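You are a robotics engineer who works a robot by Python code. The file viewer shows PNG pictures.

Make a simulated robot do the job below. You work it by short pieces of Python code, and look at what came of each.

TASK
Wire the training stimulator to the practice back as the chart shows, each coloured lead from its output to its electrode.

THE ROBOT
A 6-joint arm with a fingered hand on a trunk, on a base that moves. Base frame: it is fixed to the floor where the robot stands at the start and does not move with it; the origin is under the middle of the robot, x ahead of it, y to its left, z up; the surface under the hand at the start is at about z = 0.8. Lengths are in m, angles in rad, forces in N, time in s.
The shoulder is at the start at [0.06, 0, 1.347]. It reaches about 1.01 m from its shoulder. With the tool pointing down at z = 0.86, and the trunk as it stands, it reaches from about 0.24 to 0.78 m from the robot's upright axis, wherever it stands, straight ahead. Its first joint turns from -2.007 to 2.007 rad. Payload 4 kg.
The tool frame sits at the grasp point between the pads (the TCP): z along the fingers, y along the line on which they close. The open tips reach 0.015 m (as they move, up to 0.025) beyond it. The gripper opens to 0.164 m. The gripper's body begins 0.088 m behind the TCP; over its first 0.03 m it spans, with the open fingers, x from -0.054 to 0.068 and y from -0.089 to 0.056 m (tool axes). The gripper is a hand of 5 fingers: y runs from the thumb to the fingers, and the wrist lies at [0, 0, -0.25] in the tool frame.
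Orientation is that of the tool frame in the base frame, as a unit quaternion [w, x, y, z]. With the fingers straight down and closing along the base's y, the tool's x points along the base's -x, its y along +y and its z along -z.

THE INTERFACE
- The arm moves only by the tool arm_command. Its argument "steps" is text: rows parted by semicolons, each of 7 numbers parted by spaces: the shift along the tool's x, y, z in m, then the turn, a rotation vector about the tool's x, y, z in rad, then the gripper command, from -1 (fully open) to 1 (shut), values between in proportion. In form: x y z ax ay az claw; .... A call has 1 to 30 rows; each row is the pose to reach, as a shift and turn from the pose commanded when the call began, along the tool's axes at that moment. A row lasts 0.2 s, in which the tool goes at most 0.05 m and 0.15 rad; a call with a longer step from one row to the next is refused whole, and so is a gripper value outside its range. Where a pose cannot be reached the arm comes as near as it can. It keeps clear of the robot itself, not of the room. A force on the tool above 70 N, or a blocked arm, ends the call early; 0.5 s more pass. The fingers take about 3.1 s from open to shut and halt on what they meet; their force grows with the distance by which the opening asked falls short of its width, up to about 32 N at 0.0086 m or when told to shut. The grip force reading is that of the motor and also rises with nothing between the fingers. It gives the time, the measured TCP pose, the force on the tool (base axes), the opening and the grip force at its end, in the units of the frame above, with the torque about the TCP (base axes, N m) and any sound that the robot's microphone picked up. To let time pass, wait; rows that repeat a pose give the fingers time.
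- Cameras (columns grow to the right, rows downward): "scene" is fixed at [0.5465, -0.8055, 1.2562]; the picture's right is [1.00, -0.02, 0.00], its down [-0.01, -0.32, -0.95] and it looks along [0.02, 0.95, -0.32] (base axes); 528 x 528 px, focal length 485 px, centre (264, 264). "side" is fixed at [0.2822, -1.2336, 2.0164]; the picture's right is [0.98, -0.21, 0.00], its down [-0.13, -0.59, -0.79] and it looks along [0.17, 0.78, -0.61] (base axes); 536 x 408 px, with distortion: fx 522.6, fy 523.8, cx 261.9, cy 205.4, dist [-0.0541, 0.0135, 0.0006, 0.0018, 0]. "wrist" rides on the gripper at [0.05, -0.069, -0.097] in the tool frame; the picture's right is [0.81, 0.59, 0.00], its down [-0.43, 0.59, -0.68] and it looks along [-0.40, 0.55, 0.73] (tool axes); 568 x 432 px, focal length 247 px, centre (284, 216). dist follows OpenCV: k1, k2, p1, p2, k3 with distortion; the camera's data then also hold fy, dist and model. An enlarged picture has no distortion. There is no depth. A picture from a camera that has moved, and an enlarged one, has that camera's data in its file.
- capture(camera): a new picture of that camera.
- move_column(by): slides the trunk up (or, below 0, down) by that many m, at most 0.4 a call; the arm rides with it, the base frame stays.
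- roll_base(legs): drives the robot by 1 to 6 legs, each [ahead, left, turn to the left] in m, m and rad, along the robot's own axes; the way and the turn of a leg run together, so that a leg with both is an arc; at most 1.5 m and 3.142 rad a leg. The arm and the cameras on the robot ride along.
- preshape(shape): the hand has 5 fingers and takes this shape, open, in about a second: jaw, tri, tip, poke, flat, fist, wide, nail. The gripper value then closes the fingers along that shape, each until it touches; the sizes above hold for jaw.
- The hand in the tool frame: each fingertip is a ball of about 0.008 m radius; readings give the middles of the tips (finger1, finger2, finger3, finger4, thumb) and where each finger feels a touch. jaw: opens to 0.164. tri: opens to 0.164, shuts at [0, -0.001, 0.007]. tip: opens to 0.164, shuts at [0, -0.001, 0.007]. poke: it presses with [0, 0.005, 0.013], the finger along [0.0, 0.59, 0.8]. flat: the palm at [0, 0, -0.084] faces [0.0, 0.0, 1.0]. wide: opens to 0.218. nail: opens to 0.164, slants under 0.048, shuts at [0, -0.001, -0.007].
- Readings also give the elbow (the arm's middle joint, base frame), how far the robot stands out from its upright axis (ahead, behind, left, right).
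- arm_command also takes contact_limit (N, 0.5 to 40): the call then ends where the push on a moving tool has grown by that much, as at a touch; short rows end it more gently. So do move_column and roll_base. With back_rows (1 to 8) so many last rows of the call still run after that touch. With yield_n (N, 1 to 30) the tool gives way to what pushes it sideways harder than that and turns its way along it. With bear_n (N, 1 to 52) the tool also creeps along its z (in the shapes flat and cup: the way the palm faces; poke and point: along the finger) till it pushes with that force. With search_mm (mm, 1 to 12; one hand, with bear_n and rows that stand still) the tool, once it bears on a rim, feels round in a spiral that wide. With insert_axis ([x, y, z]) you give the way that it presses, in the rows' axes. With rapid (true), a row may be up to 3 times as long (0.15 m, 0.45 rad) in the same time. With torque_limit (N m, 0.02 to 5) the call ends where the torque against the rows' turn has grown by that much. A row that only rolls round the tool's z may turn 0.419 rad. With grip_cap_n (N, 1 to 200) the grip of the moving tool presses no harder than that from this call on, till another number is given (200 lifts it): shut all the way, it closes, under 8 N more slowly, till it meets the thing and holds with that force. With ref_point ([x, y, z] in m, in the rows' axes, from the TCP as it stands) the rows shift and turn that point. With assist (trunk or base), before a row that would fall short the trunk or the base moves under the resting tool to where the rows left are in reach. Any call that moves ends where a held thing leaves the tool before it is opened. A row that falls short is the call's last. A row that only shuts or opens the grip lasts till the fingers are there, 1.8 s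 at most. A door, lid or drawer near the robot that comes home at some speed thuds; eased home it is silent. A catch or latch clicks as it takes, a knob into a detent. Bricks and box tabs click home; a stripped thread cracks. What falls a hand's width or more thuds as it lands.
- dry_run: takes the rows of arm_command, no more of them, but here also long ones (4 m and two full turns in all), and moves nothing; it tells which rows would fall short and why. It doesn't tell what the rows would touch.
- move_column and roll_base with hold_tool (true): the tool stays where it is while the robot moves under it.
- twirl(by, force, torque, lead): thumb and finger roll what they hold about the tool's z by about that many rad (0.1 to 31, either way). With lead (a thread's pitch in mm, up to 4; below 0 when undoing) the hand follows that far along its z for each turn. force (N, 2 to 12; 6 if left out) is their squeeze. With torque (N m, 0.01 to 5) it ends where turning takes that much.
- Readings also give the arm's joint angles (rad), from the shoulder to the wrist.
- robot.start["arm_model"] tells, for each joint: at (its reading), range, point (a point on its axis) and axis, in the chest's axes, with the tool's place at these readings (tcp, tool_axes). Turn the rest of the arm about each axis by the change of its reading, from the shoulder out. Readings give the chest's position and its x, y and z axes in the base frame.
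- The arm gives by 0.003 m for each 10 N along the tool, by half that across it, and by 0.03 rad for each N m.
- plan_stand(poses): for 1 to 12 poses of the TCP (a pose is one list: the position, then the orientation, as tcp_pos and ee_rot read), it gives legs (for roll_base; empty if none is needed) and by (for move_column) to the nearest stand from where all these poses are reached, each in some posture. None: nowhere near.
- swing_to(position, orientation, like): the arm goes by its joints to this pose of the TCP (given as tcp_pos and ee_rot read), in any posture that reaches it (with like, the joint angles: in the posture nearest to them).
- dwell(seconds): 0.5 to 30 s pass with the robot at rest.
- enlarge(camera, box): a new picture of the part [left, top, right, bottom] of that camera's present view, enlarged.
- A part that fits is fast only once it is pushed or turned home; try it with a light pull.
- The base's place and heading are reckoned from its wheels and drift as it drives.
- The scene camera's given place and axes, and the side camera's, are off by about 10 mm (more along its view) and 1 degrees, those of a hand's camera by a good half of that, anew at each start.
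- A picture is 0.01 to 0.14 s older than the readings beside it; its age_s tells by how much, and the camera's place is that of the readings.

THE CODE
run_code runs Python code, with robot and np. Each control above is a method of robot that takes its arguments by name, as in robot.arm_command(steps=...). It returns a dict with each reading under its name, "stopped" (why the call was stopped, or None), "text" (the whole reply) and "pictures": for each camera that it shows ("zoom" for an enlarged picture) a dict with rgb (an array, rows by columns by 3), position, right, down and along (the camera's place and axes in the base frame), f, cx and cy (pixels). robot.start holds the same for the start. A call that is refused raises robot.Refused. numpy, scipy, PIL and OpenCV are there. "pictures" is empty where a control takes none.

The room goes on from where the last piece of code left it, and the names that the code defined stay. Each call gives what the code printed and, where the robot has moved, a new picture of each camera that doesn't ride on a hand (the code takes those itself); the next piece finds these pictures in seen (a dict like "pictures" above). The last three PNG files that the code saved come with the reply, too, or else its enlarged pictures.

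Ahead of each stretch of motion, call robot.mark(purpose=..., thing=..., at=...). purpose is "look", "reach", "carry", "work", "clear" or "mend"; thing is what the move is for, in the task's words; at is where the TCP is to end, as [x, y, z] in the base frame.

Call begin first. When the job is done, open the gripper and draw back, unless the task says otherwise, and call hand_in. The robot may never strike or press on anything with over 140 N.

Request:
begin()

```text
The code runs in /workdir/runs/start0.
time: 0.0
tcp_pos: [0.4105, 0.4364, 1.1769]
ee_rot: [0.0, 0.0, 1.0, -0.001]
ft_force: [0.6, 0.0, 0.5]
wrist_torque: [0.04, 0.02, 0.0]
finger_gap: 0.164
grip_force: 0.1
shape: jaw
fingertips: [[0.0851, -0.0282, 0.0071], [0.0529, 0.0734, 0.0069], [-0.0527, 0.0726, 0.0068], [-0.0848, -0.028, 0.0067], [-0.0006, -0.0907, 0.0072]]
joint angles: [-0.894, 0.513, 0.0, 1.686, 0.002, 0.941, -0.679]
elbow: [0.1904, 0.1605, 1.6352]
trunk travel left (down, up): [-0.875, 0.115]
robot x, y, heading: [0.0007, 0.0031, 0.001]
stands out: [0.507, 0.308, 0.522, 0.308]
chest position: [0.0018, 0.0044, 1.3468]
chest axes: [[1.0, 0.0, -0.0009], [0.0, 1.0, -0.0024], [0.0009, 0.0024, 1.0]]
at 0 s; pictures: scene, side
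```

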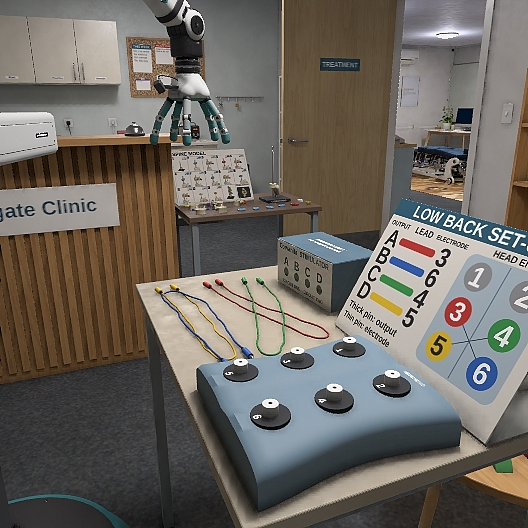

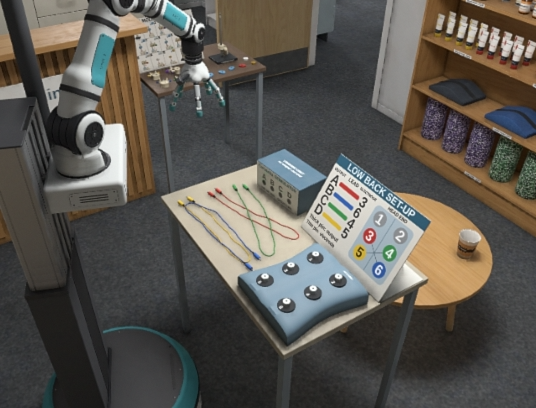

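```python
from PIL import Image
print(robot.start.keys())
print(robot.start['arm_model'])
for k,v in robot.start['pictures'].items():
    print(k,{a:b for a,b in v.items() if a!='rgb'})
r=robot.enlarge(camera='scene',box=[330,190,528,400])
print({a:b for a,b in r['pictures']['zoom'].items() if a!='rgb'}, r['pictures']['zoom']['rgb'].shape)
r=robot.enlarge(camera='scene',box=[140,250,280,390])
r=robot.enlarge(camera='scene',box=[260,220,380,340])
```

```text
dict_keys(['stopped', 'text', 'time', 'tcp_pos', 'ee_rot', 'ft_force', 'wrist_torque', 'finger_gap', 'grip_force', 'shape', 'fingertips', 'joint angles', 'elbow', 'trunk travel left (down, up)', 'robot x, y, heading', 'stands out', 'chest position', 'chest axes', 'pictures', 'arm_model'])
{'at': [-0.89291, 0.51295, 0.0, 1.68686, 0.00105, 0.94073, -0.67858], 'range': [[-1.95477, 1.95477], [-0.31416, 2.70526], [0.0, 0.0], [0.03491, 2.56563], [-2.86234, 2.86234], [-1.41372, 1.41372], [-3.00197, 3.00197]], 'point': [[0.0588, -0.003, -0.0996], [0.0587, -0.0033, 0.0004], [0.0912, 0.0369, 0.0927], [0.1883, 0.1573, 0.2891], [0.2684, 0.2567, 0.2449], [0.4079, 0.4302, 0.0837], [0.408, 0.4305, 0.0137]], 'axis': [[0.0009, 0.0024, -1.0], [-0.7789, 0.6272, 0.0008], [0.0, 0.0, 0.0], [-0.7789, 0.6272, 0.0008], [0.5078, 0.6313, -0.5862], [-0.7785, 0.6277, 0.0017], [0.001, 0.0038, -1.0]], 'slides': [False, False, False, False, False, False, False], 'tcp': [0.4082, 0.4312, -0.1663], 'tool_axes': [[-1.0, -0.0001, -0.001], [-0.0001, 1.0, 0.0038], [0.001, 0.0038, -1.0]]}
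scene {'position': array([ 0.5465, -0.8055,  1.2562]), 'right': array([ 0.9998, -0.0178,  0.    ]), 'down': array([-0.0057, -0.3188, -0.9478]), 'along': array([ 0.0169,  0.9477, -0.3188]), 'f': 485.2, 'cx': 264.0, 'cy': 264.0, 'age_s': 0.106}
wrist {'position': array([0.3617, 0.3676, 1.2746]), 'right': array([-8.087e-01,  5.882e-01, -1.000e-04]), 'down': array([0.4332, 0.5955, 0.6765]), 'along': array([ 0.398 ,  0.547 , -0.7364]), 'f': 247.4, 'cx': 284.0, 'cy': 216.0, 'age_s': 0.117}
side {'position': array([ 0.2822, -1.2336,  2.0164]), 'right': array([ 0.977 , -0.2133,  0.    ]), 'down': array([-0.1296, -0.5939, -0.794 ]), 'along': array([ 0.1693,  0.7757, -0.6079]), 'f': 522.6, 'cx': 261.9, 'cy': 205.4, 'fy': 523.8, 'dist': array([-0.0541,  0.0135,  0.0006,  0.0018,  0.    ]), 'model': 'radial', 'age_s': 0.125}
{'position': array([ 0.5465, -0.8055,  1.2562]), 'right': array([ 0.9998, -0.0178,  0.    ]), 'down': array([-0.0057, -0.3188, -0.9478]), 'along': array([ 0.0169,  0.9477, -0.3188]), 'f': 1219.8, 'cx': -135.8, 'cy': 186.1, 'age_s': 0.106} (528, 528, 3)
at 0 s; pictures: 002_zoom.png, 003_zoom.png, 004_zoom.png
```

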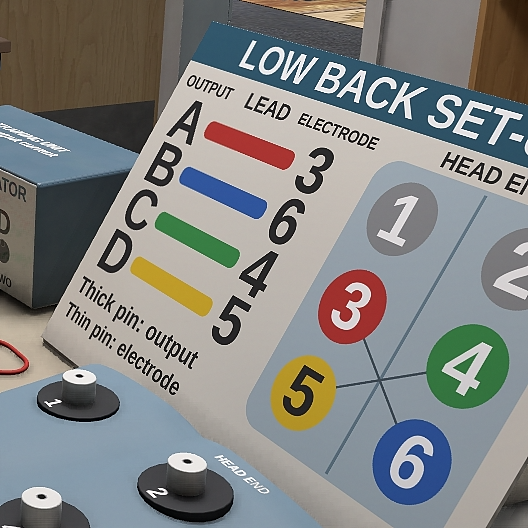

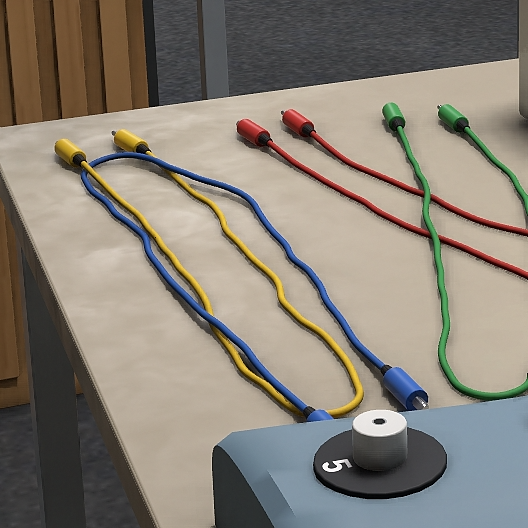

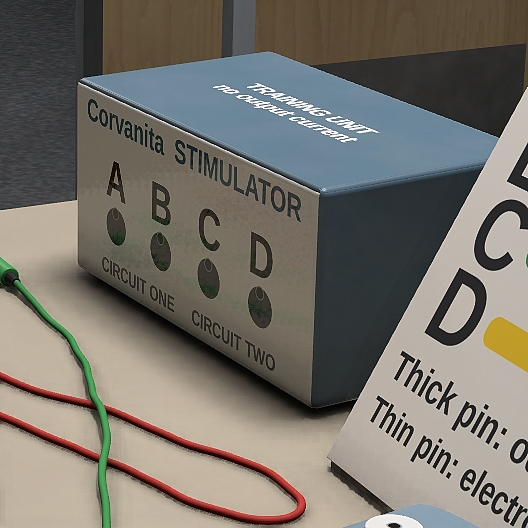

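```python
import os, cv2
def save(p,name,scale=1):
    im=Image.fromarray(p['rgb'])
    if scale!=1: im=im.resize((int(im.width*scale),int(im.height*scale)),Image.LANCZOS)
    im.save(name)
w=robot.capture(camera='wrist')['pictures']['wrist']
save(w,'w.png',2)
r=robot.enlarge(camera='side',box=[160,160,320,290]); save(r['pictures']['zoom'],'a.png',2)
r=robot.enlarge(camera='scene',box=[190,310,430,450]); save(r['pictures']['zoom'],'b.png',2)
```

```text
at 0 s; pictures: w.png, a.png, b.png
```

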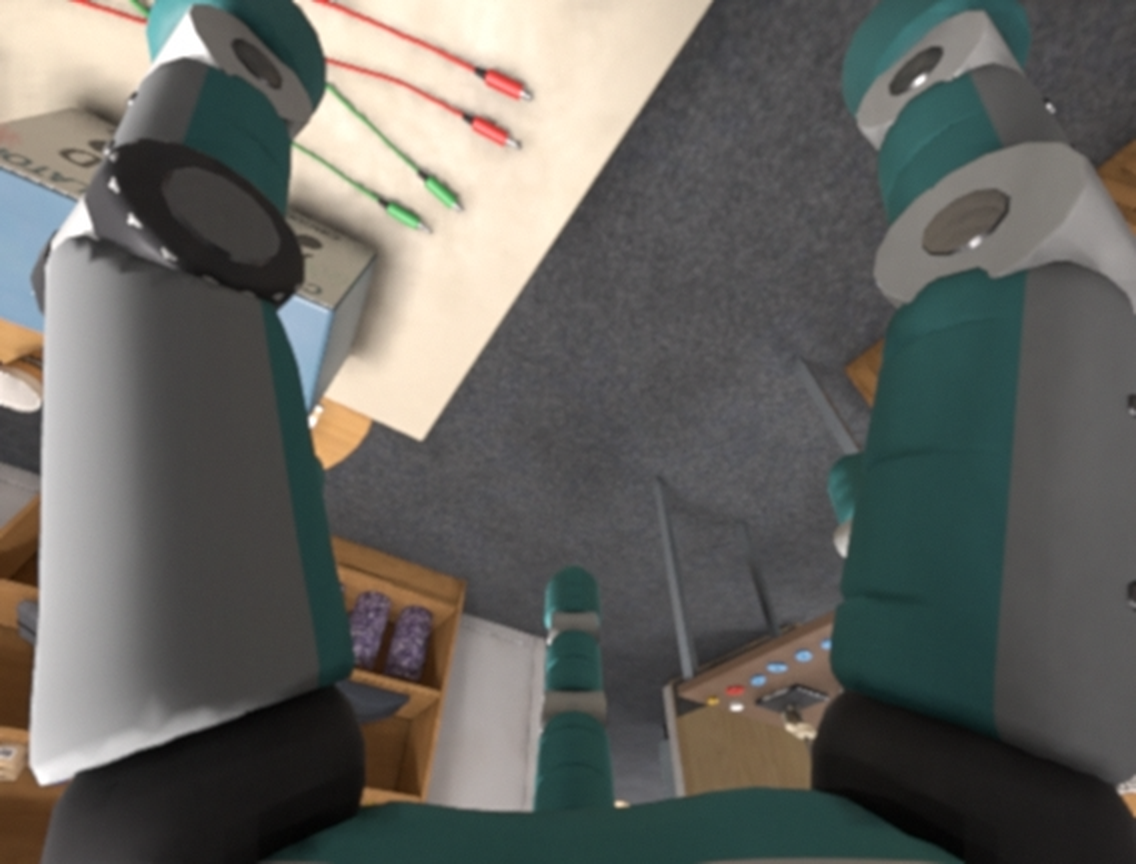

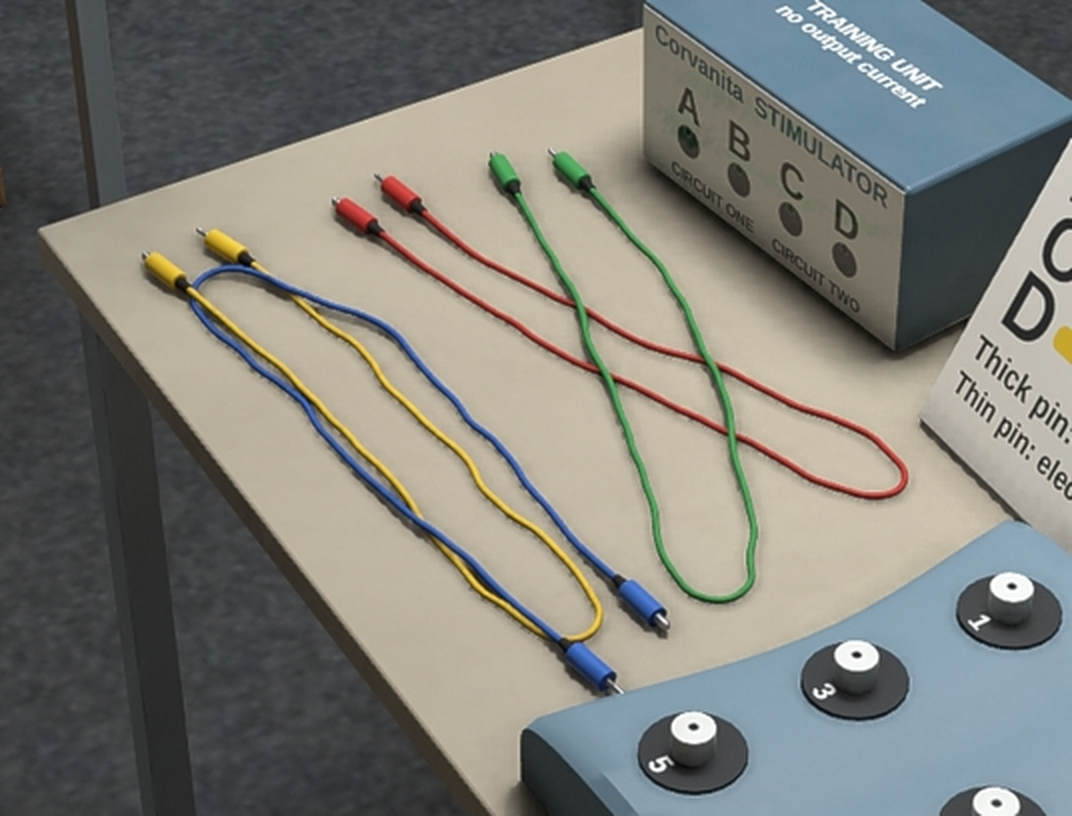

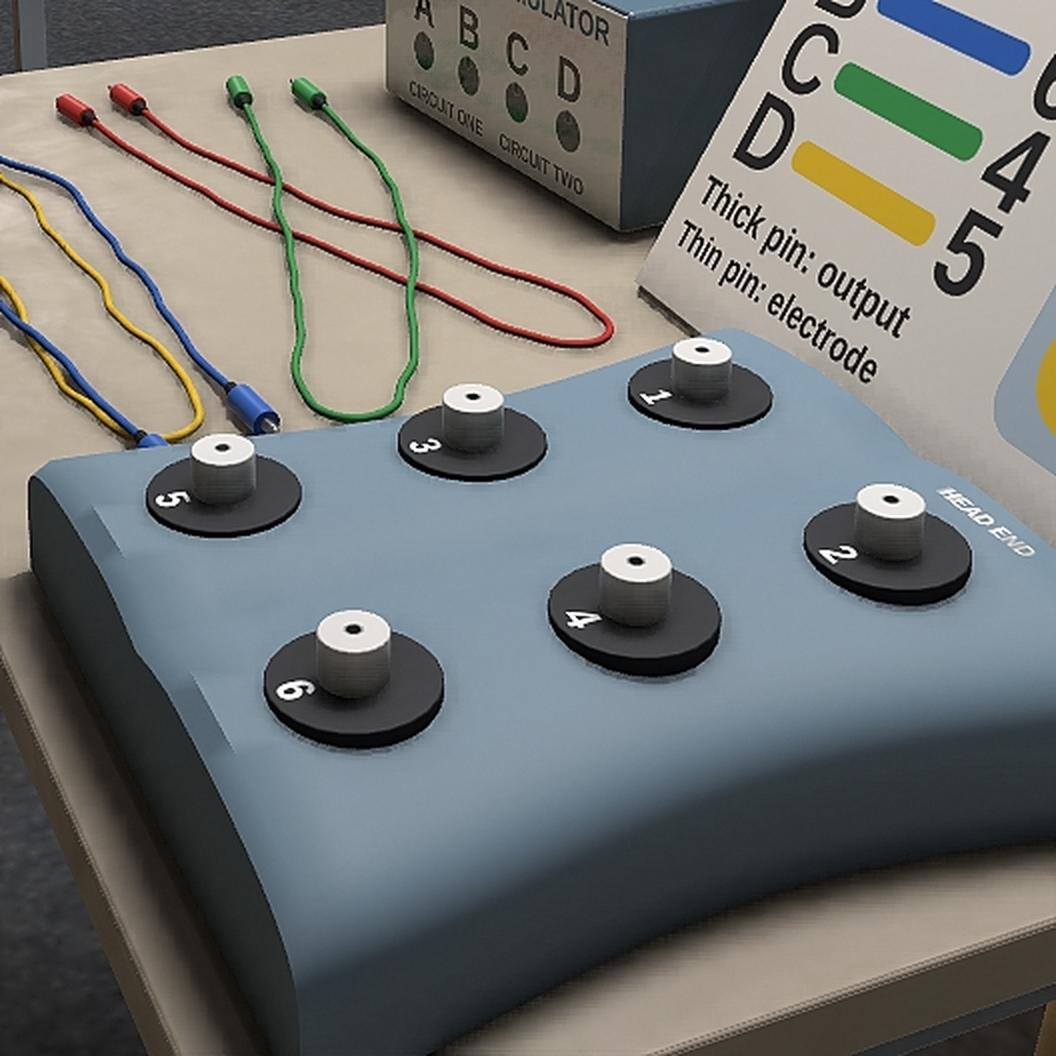

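```python
Z={}
def zoom(cam,box,name=None,scale=2):
    p=robot.enlarge(camera=cam,box=box)['pictures']['zoom']
    if name: 
        Z[name]=p; save(p,name+'.png',scale)
    return p
p=zoom('side',[172,180,242,233],'s1')
print({a:b for a,b in p.items() if a!='rgb'},p['rgb'].shape)
p=zoom('side',[222,235,292,288],'s2')
p=zoom('wrist',[175,15,285,125],'w1')
print({a:b for a,b in p.items() if a!='rgb'},p['rgb'].shape)
```

```text
{'position': array([ 0.2822, -1.2336,  2.0164]), 'right': array([ 0.977 , -0.2133,  0.    ]), 'down': array([-0.1296, -0.5939, -0.794 ]), 'along': array([ 0.1693,  0.7757, -0.6079]), 'f': 3985.9, 'cx': 687.7, 'cy': 195.8, 'age_s': 0.125} (408, 536, 3)
{'position': array([0.3617, 0.3676, 1.2746]), 'right': array([-8.087e-01,  5.882e-01, -1.000e-04]), 'down': array([0.4332, 0.5955, 0.6765]), 'along': array([ 0.398 ,  0.547 , -0.7364]), 'f': 971.8, 'cx': 496.1, 'cy': 789.4, 'age_s': 0.117} (432, 568, 3)
at 0 s; pictures: s1.png, s2.png, w1.png
```

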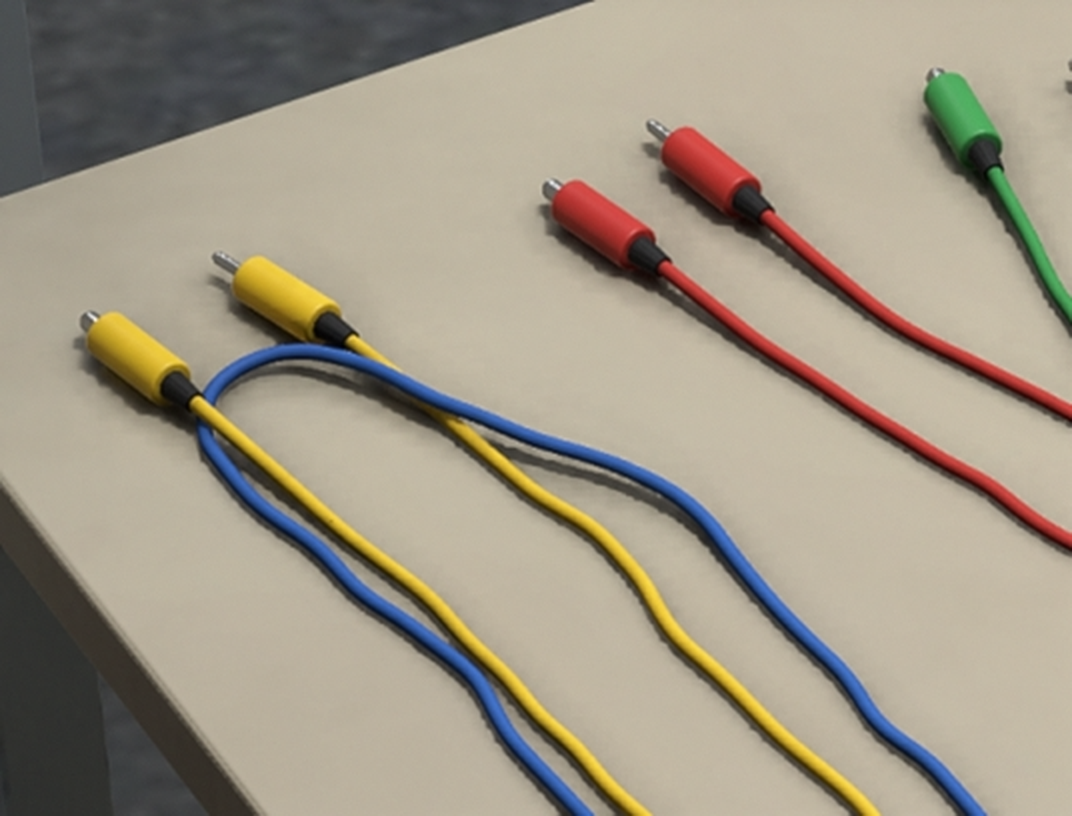

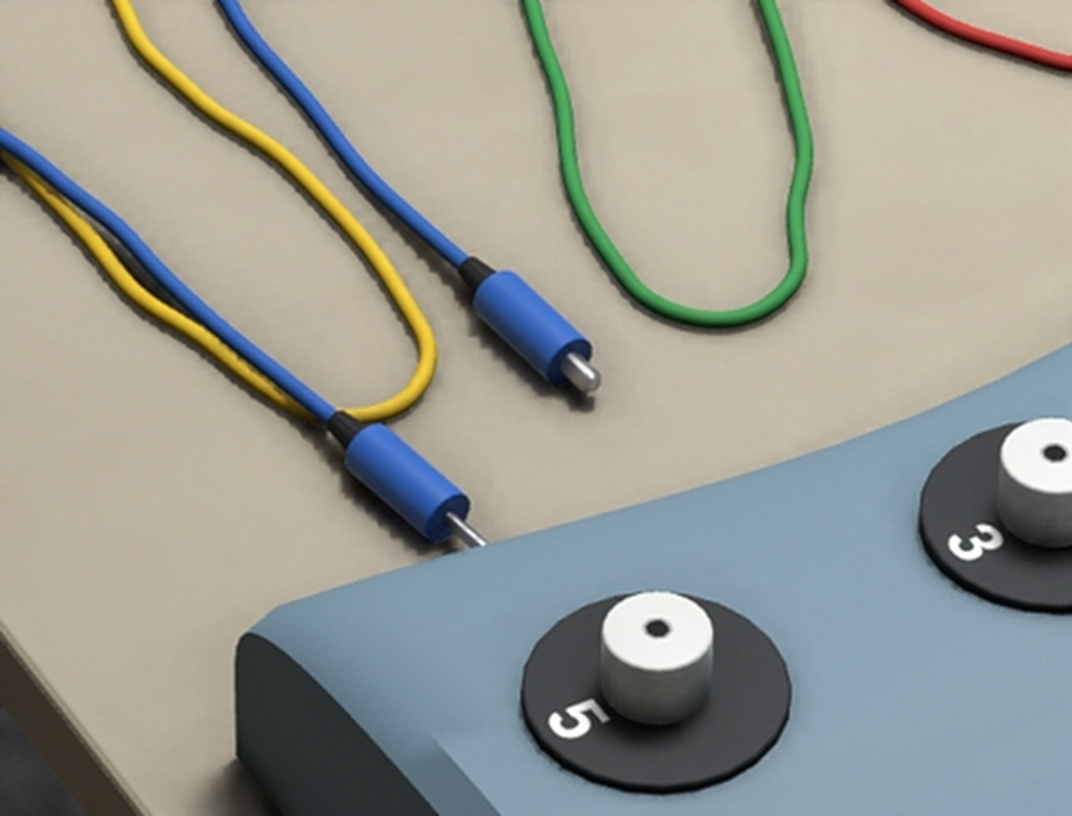

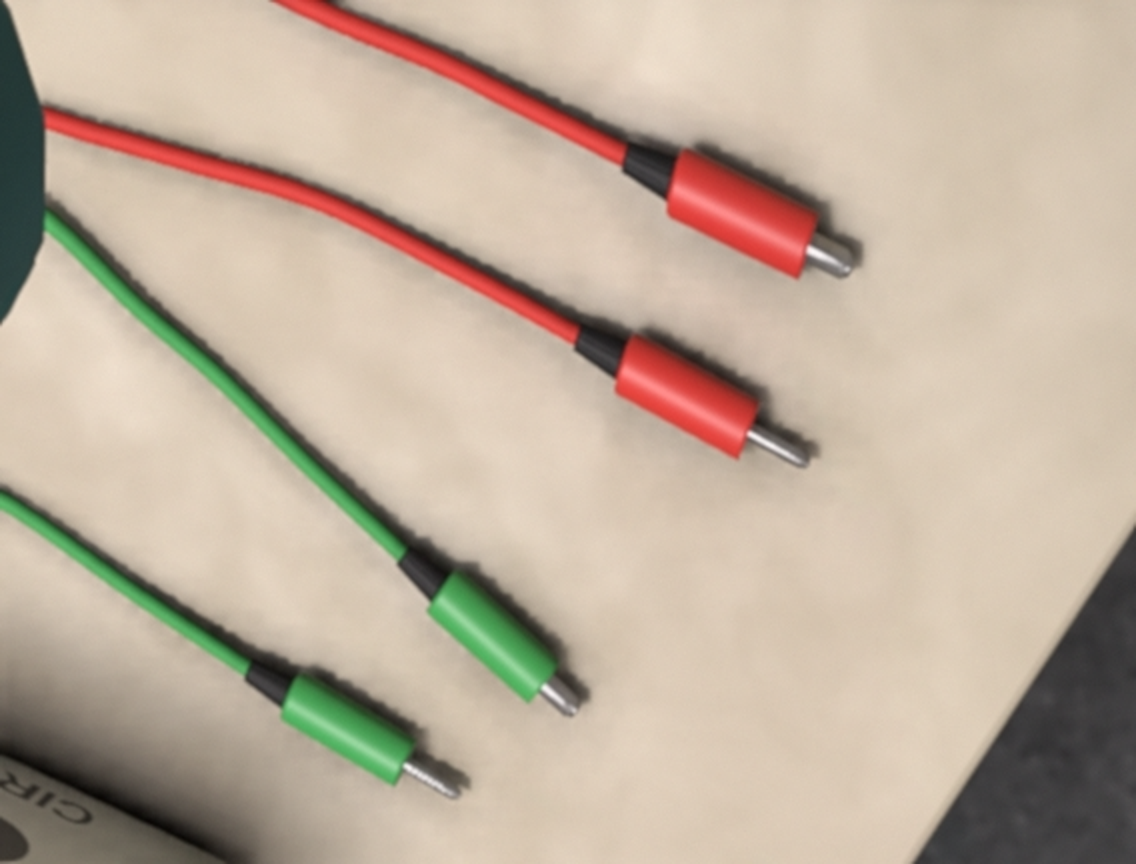

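```python
p=zoom('scene',[146,250,234,338],'c1')
p=zoom('scene',[215,250,303,338],'c2')
p=zoom('side',[222,170,311,238],'s3')
```

```text
at 0 s; pictures: c1.png, c2.png, s3.png
```

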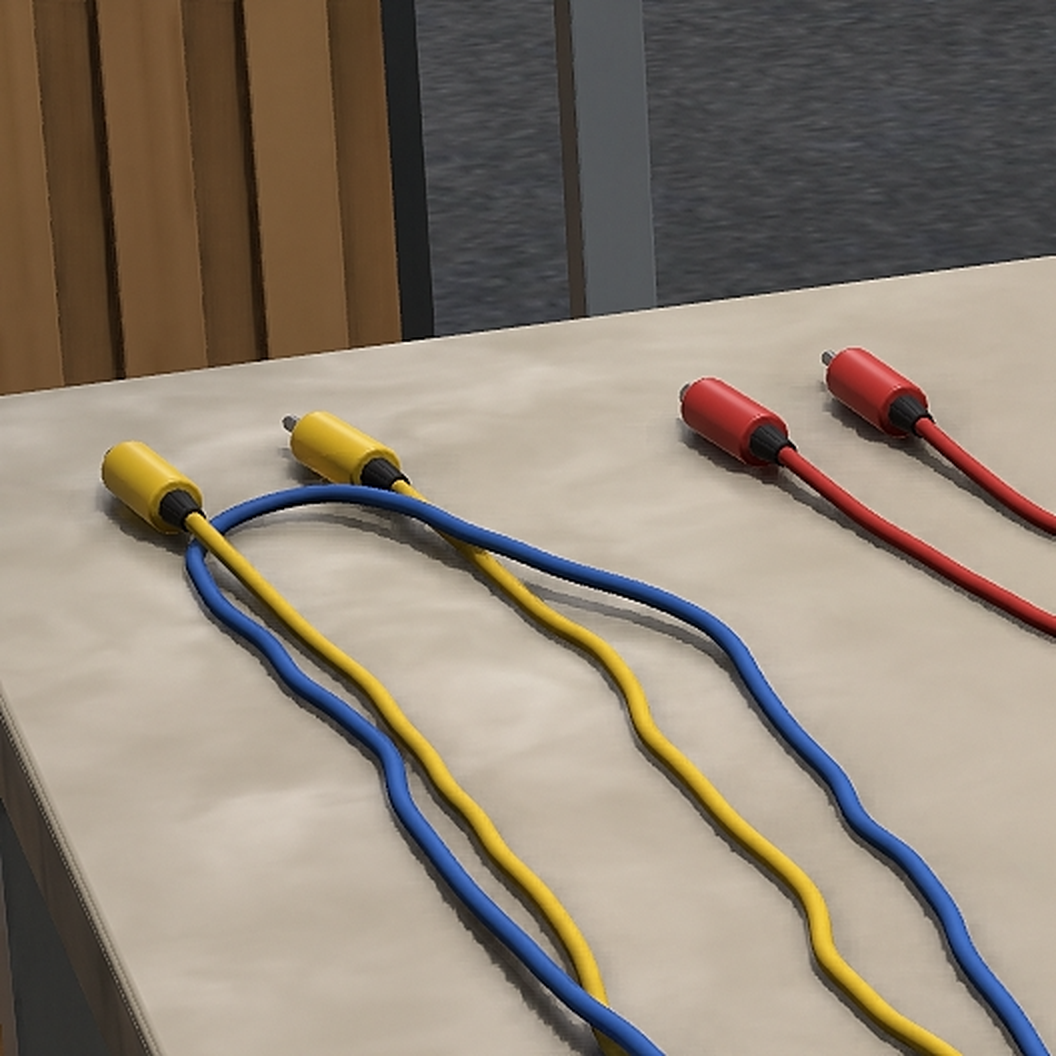

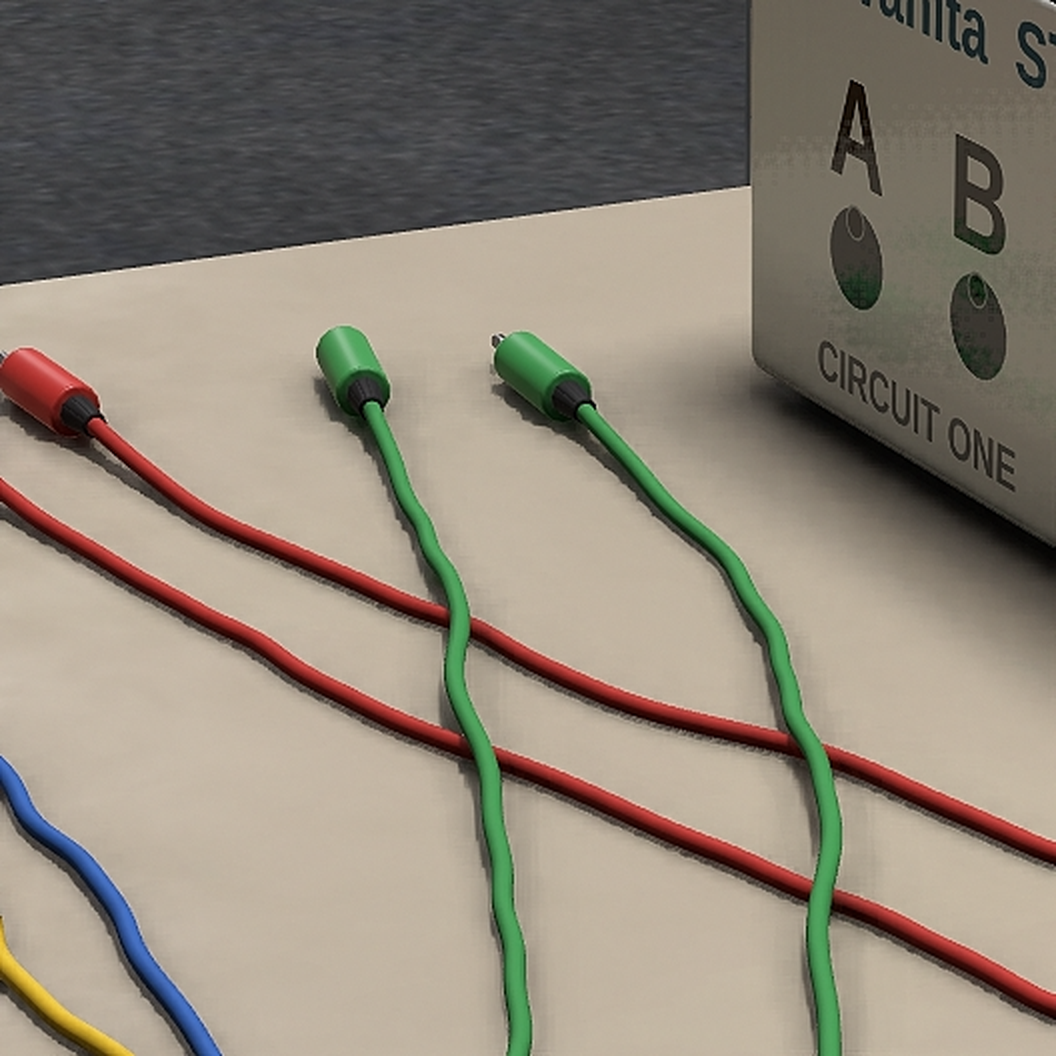

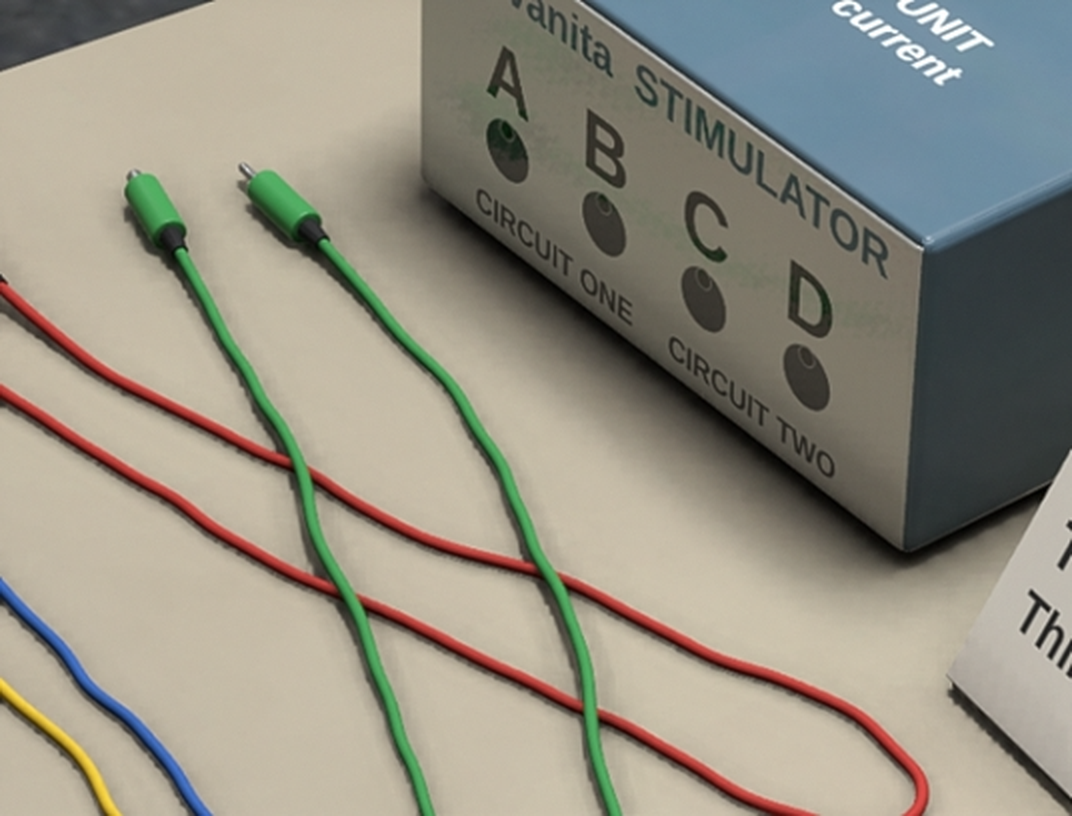

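```python
p=zoom('scene',[268,228,356,316],'c3')
p=zoom('scene',[215,310,415,450],'c4')
p=zoom('side',[235,230,375,336],'s4')
```

```text
at 0 s; pictures: c3.png, c4.png, s4.png
```

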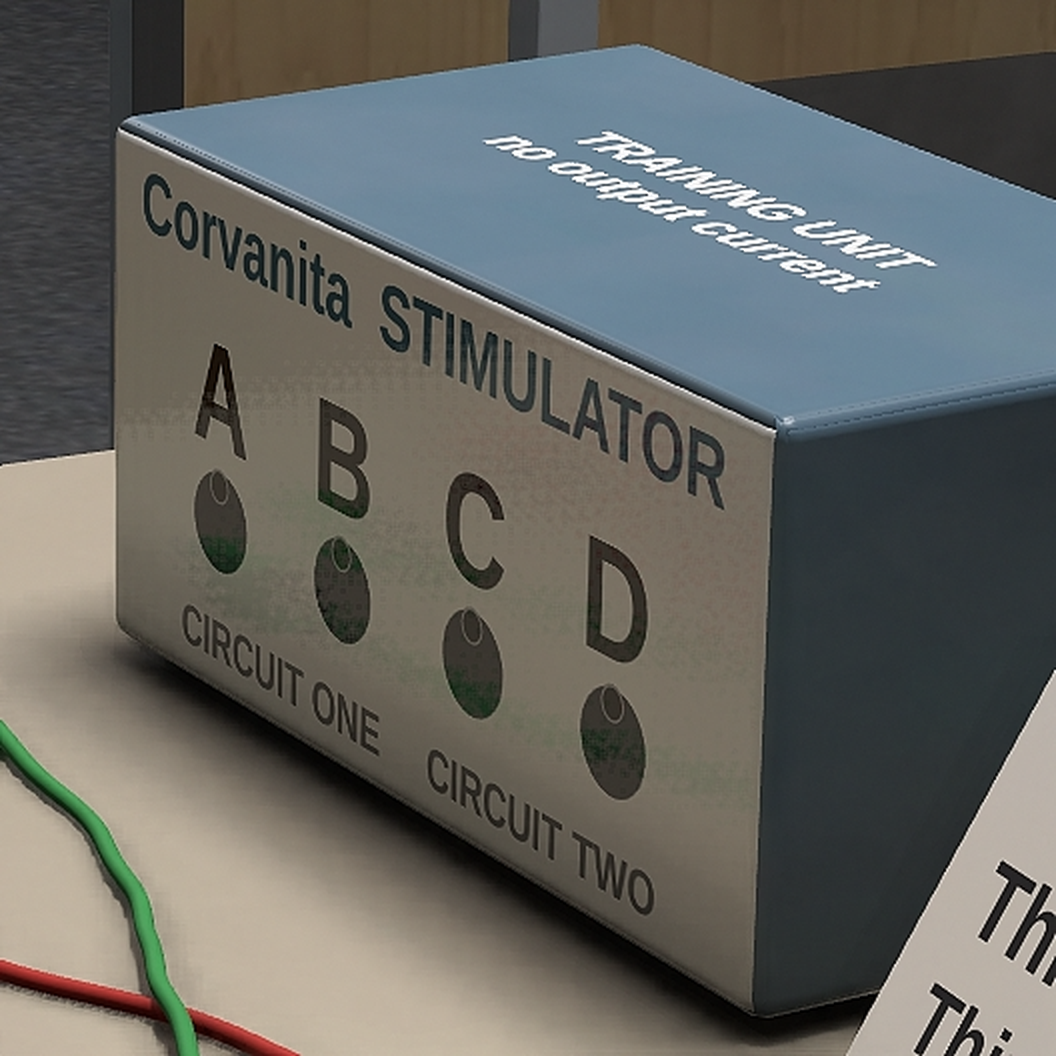

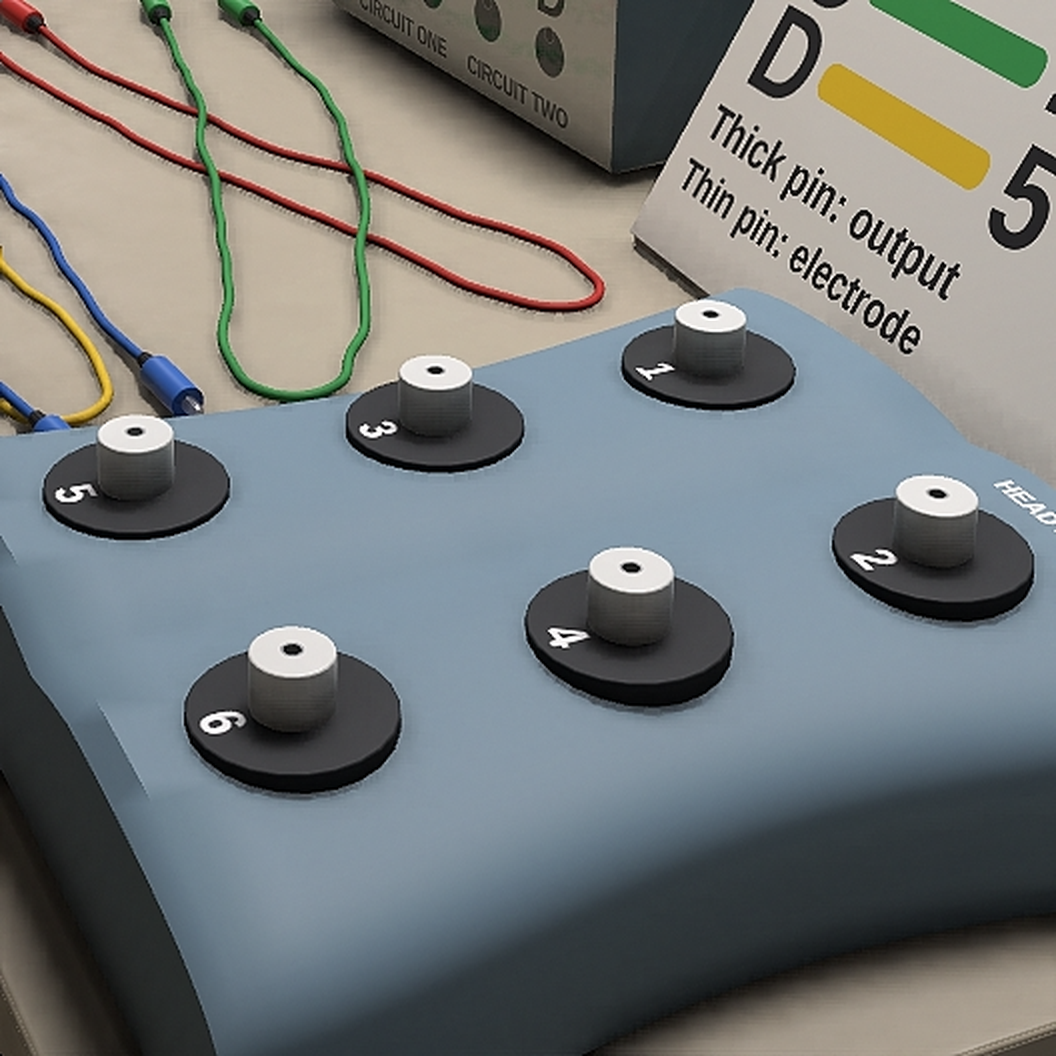

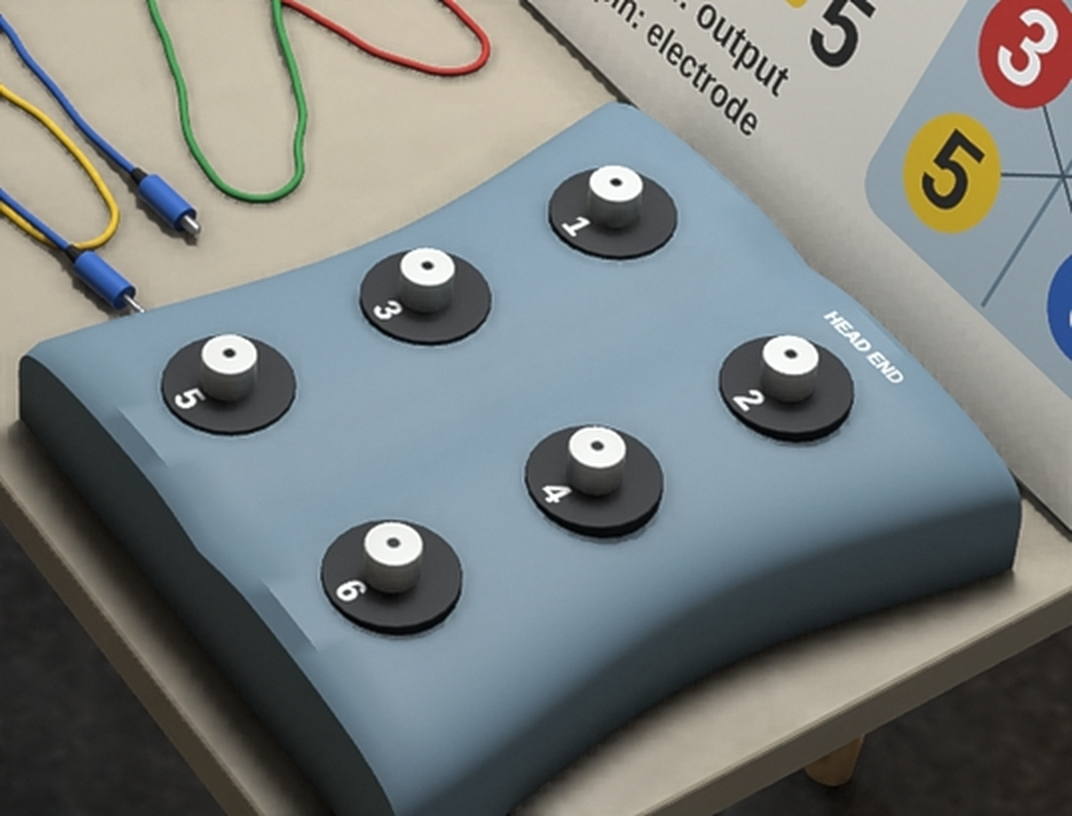

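```python
p=zoom('scene',[140,60,240,160],'c5')
p=zoom('side',[150,50,250,126],'s5')
from scipy.spatial.transform import Rotation as Rot
def Rq(q): return Rot.from_quat([q[1],q[2],q[3],q[0]]).as_matrix()
def proj(p,X,s=2):
    d=np.asarray(X)-p['position']
    z=d@p['along']
    return np.stack([(p['f']*(d@p['right'])/z+p['cx'])*s,(p['f']*(d@p['down'])/z+p['cy'])*s],-1)
st=robot.start
tips=np.array(st['tcp_pos'])+np.array(st['fingertips'])@Rq(st['ee_rot']).T
print(tips)
print(proj(Z['c5'],tips)); print(proj(Z['s5'],tips))
```

```text
[[0.3254     0.40818586 1.16985641]
 [0.3576     0.50978605 1.16985321]
 [0.4632     0.50898625 1.16995481]
 [0.4953     0.40838666 1.17025601]
 [0.4111     0.34568578 1.16988141]]
[[250.46238799 828.33690006]
 [453.64239452 798.0572257 ]
 [879.66418889 797.33195108]
 [992.51453246 825.49951504]
 [594.01186433 848.79270696]]
[[247.00335644 705.61867418]
 [318.50343736 558.05475632]
 [628.50607788 529.18182441]
 [766.3147281  652.34604104]
 [534.13773283 769.04571138]]
at 0 s; pictures: c5.png, s5.png
```

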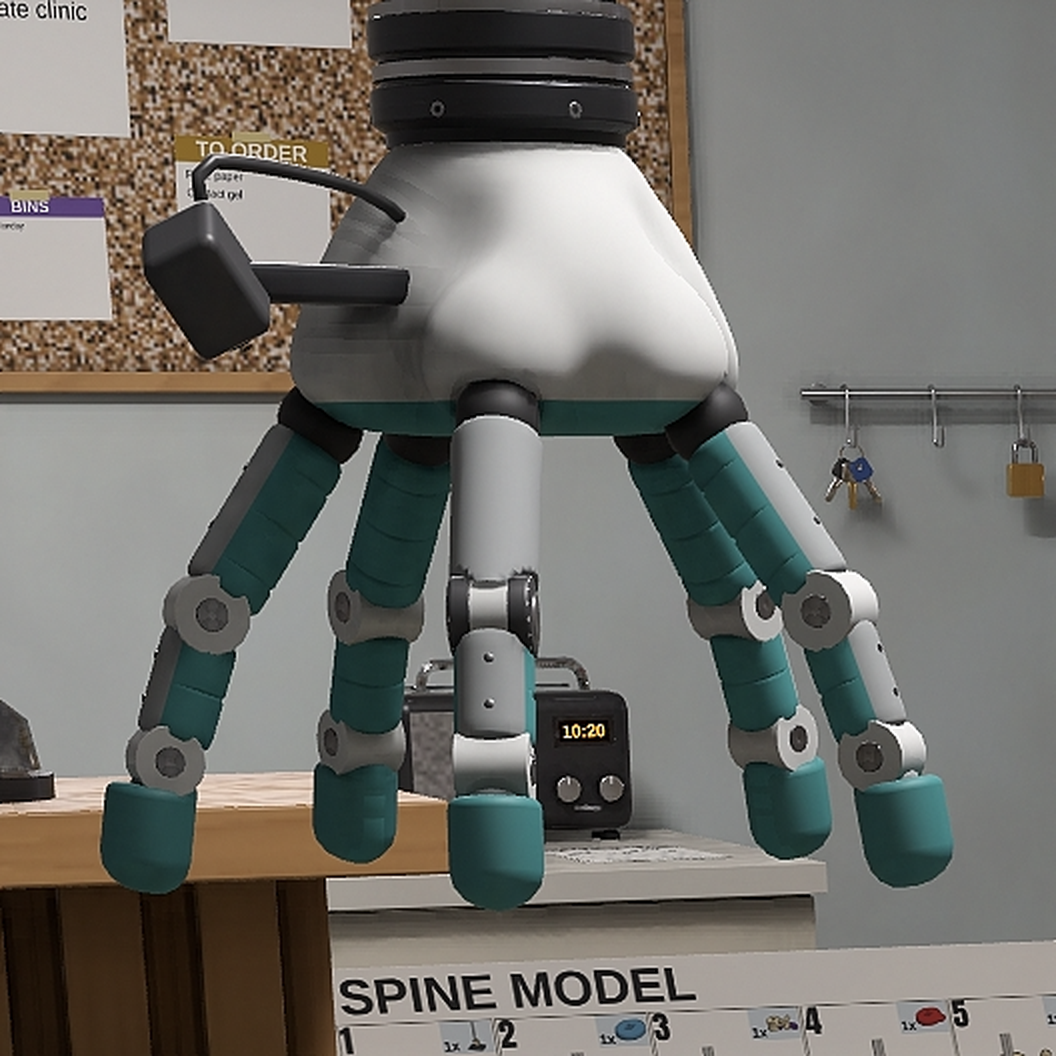

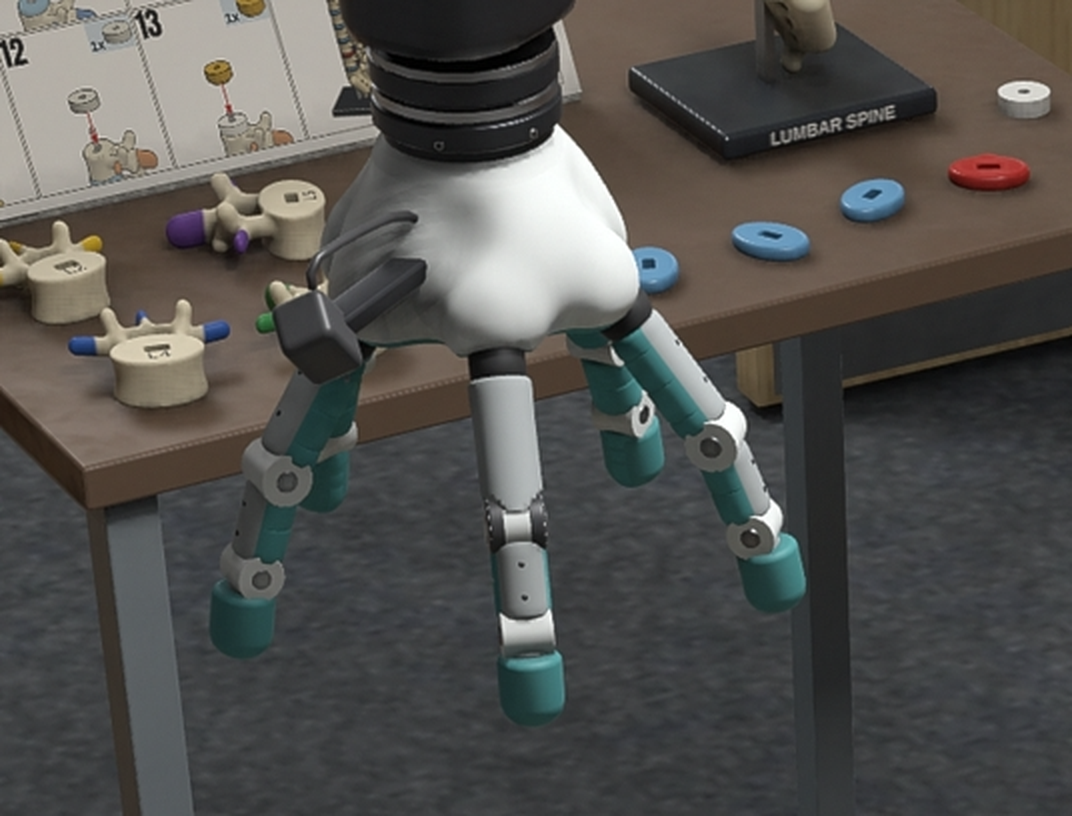

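```python
from scipy.optimize import least_squares
CAM={}   # picture name -> (camera, toolpose or None)
for n in Z: CAM[n]={'s':'side','c':'scene','w':'wrist'}[n[0]]
OBS=[]
def ob(pt,**k):
    for n,uv in k.items(): OBS.append((pt,n,np.array(uv,float)))
ob('Yk',s1=(196,403),c1=(192,521)); ob('Yn',s1=(351,341),c1=(399,487))
ob('Rk',s1=(664,266),c1=(786,455),w1=(626,157)); ob('Rn',s1=(767,215),c1=(923,427),w1=(579,337))
ob('Gk',s1=(994,171),c2=(371,409),w1=(404,558),s3=(179,249)); ob('Gn',c2=(585,410),w1=(249,669),s3=(323,242))
ob('Bk',s2=(465,265),c4=(141,358))
ob('A',c3=(220,488),s3=(507,133)); ob('B',c3=(342,554),s3=(604,205)); ob('C',c3=(472,626),s3=(703,280)); ob('D',c3=(612,704),s3=(807,358))
ob('e1',c4=(710,314),s4=(616,182)); ob('e2',c4=(937,493),s4=(790,354)); ob('e3',c4=(436,370),s4=(427,266))
ob('e4',c4=(631,568),s4=(597,446)); ob('e5',c4=(135,432),s4=(229,353)); ob('e6',c4=(292,649),s4=(393,543))
ob('boxTR',c3=(776,431),s3=(922,247)); ob('boxBR',c3=(753,1013),s3=(904,549))
KNOWN={}
for i,(a,b) in enumerate(zip([(146,859),(354,831),(790,828),(904,853),(497,875)],[(241,629),(319,486),(634,459),(774,584),(532,697)])):
    KNOWN['t0_%d'%i]=(tips[i],0.0015); ob('t0_%d'%i,c5=a,s5=b)
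def campose(p,cam,c):
    # c: 6 corr (in camera axes): shift, rot
    R=np.stack([p['right'],p['down'],p['along']],1)
    u,_,vt=np.linalg.svd(R); R=u@vt
    return p['position']+R@c[:3], R@Rot.from_rotvec(c[3:]).as_matrix()
CORR={k:np.zeros(6) for k in ['scene','side','wrist']}
def ray(n,uv,s=2,corr=None):
    p=Z[n]; o,R=campose(p,CAM[n],(corr or CORR)[CAM[n]])
    d=R@np.array([(uv[0]/s-p['cx'])/p['f'],(uv[1]/s-p['cy'])/p['f'],1]); return o,d/np.linalg.norm(d)
def prj(n,X,s=2,corr=None):
    p=Z[n]; o,R=campose(p,CAM[n],(corr or CORR)[CAM[n]])
    d=(np.asarray(X)-o)@R
    return np.stack([(p['f']*d[...,0]/d[...,2]+p['cx'])*s,(p['f']*d[...,1]/d[...,2]+p['cy'])*s],-1)
def tri(rays):
    A=np.zeros((3,3));b=np.zeros(3)
    for o,d in rays:
        M=np.eye(3)-np.outer(d,d);A+=M;b+=M@o
    return np.linalg.solve(A,b)
def onz(n,uv,z,s=2):
    o,d=ray(n,uv,s); return o+d*(z-o[2])/d[2]
PLANES=[['Yk','Yn','Rk','Rn','Gk','Gn','Bk'],['A','B','C','D']]
PT={}
def bundle(verbose=True,sig=2.0):
    global CORR
    names=sorted({o[0] for o in OBS}); idx={n:i for i,n in enumerate(names)}
    X0=[KNOWN[n][0] if n in KNOWN else PT[n] if n in PT else tri([ray(o[1],o[2]) for o in OBS if o[0]==n]) for n in names]
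    cams=['scene','side','wrist']
    pri={'scene':np.array([.008,.008,.015,.012,.012,.012]),'side':np.array([.008,.008,.015,.012,.012,.012]),'wrist':np.array([.004,.004,.007,.007,.007,.007])}
    bypic={}
    for k,o in enumerate(OBS): bypic.setdefault(o[1],[]).append(k)
    def f(x):
        corr={c:x[6*i:6*i+6] for i,c in enumerate(cams)}; X=x[18:].reshape(-1,3)
        r=np.zeros((len(OBS),2))
        for n,ks in bypic.items():
            sg=sig*(1.5 if CAM[n]=='wrist' else 1)
            r[ks]=(prj(n,X[[idx[OBS[k][0]] for k in ks]],corr=corr)-np.array([OBS[k][2] for k in ks]))/sg
        r=[r.ravel()]+[corr[c]/pri[c] for c in cams]
        for n,(P,s) in KNOWN.items():
            if n in idx: r.append((X[idx[n]]-P)/s)
        for pl in PLANES:
            z=X[[idx[n] for n in pl],2]; r.append((z-z.mean())/0.0007)
        return np.concatenate(r)
    s=least_squares(f,np.concatenate([CORR[c] for c in cams]+X0),x_scale=0.01,loss='soft_l1',f_scale=2)
    CORR={c:s.x[6*i:6*i+6] for i,c in enumerate(cams)}
    X=s.x[18:].reshape(-1,3); PT.update({n:X[i] for n,i in idx.items()})
    cov=np.linalg.inv(s.jac.T@s.jac); sd=np.sqrt(np.diag(cov))[18:].reshape(-1,3)
    if verbose:
        for c in cams: print(c,CORR[c].round(4))
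        for n in names:
            res=[(o[1],(prj(o[1],PT[n])-o[2]).round(0).astype(int).tolist()) for o in OBS if o[0]==n]
            print(n,PT[n].round(4),(sd[idx[n]]*1e3).round(1),res)
bundle()
```

```text
scene [0.0009 0.0061 0.0086 0.0111 0.0142 0.0103]
side [-0.0006  0.0034  0.0098 -0.0076  0.0023 -0.016 ]
wrist [-0.0051 -0.0036 -0.0018  0.0057 -0.0029 -0.0043]
A [0.642  0.3618 0.8579] [2.  2.7 2.3] [('c3', [-1, 0]), ('s3', [1, 0])]
B [0.6635 0.318  0.8579] [2.1 2.7 2.3] [('c3', [0, 0]), ('s3', [1, 0])]
Bk [0.5318 0.0315 0.8112] [2.4 2.8 2.4] [('s2', [-1, 0]), ('c4', [1, 0])]
C [0.6848 0.2739 0.8579] [2.3 2.7 2.3] [('c3', [-1, 0]), ('s3', [1, 0])]
D [0.7062 0.2294 0.8579] [2.4 2.8 2.3] [('c3', [0, 0]), ('s3', [0, 0])]
Gk [0.5393 0.382  0.811 ] [1.8 2.2 2.3] [('s1', [0, 0]), ('c2', [0, -1]), ('w1', [2, -1]), ('s3', [1, 2])]
Gn [0.5852 0.3774 0.8113] [1.9 2.3 2.3] [('c2', [0, 0]), ('w1', [0, 0]), ('s3', [0, 0])]
Rk [0.4518 0.3582 0.8108] [1.6 2.2 2.3] [('s1', [-1, 0]), ('c1', [0, 0]), ('w1', [-1, 0])]
Rn [0.4801 0.3744 0.8107] [1.7 2.2 2.3] [('s1', [-1, 0]), ('c1', [0, -1]), ('w1', [-1, 0])]
Yk [0.3326 0.3238 0.8113] [1.8 2.3 2.3] [('s1', [0, 0]), ('c1', [0, 1])]
Yn [0.3724 0.3417 0.8112] [1.7 2.3 2.3] [('s1', [0, -1]), ('c1', [0, 1])]
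boxBR [0.7285 0.1904 0.8109] [2.7 3.5 2.9] [('c3', [1, 0]), ('s3', [-1, 0])]
boxTR [0.7282 0.1909 0.9244] [2.5 3.1 2.3] [('c3', [-1, 0]), ('s3', [1, 0])]
e1 [ 0.709  -0.0928  0.8876] [3.2 4.8 3.5] [('c4', [0, 0]), ('s4', [0, 0])]
e2 [ 0.7482 -0.2003  0.8878] [3.8 5.4 4. ] [('c4', [0, 0]), ('s4', [0, 0])]
e3 [ 0.621  -0.1255  0.8877] [2.9 4.8 3.5] [('c4', [0, 0]), ('s4', [1, 0])]
e4 [ 0.6603 -0.2323  0.8873] [3.4 5.4 4.1] [('c4', [0, 0]), ('s4', [0, 0])]
e5 [ 0.533  -0.1572  0.8873] [2.7 4.7 3.5] [('c4', [0, 0]), ('s4', [0, 0])]
e6 [ 0.5721 -0.265   0.8878] [3.1 5.3 4.1] [('c4', [0, 0]), ('s4', [0, 0])]
t0_0 [0.3242 0.4086 1.1702] [0.9 1.2 0.8] [('c5', [0, 0]), ('s5', [0, 1])]
t0_1 [0.3571 0.5089 1.1698] [0.9 1.3 0.8] [('c5', [1, 1]), ('s5', [-1, -1])]
t0_2 [0.4639 0.5094 1.1699] [0.9 1.3 0.8] [('c5', [0, 0]), ('s5', [0, 0])]
t0_3 [0.4964 0.4087 1.1703] [0.9 1.2 0.8] [('c5', [1, -1]), ('s5', [-2, 1])]
t0_4 [0.4108 0.3462 1.1702] [0.8 1.2 0.8] [('c5', [0, 0]), ('s5', [0, 0])]
at 0 s; pictures: none, as the robot has not moved
```

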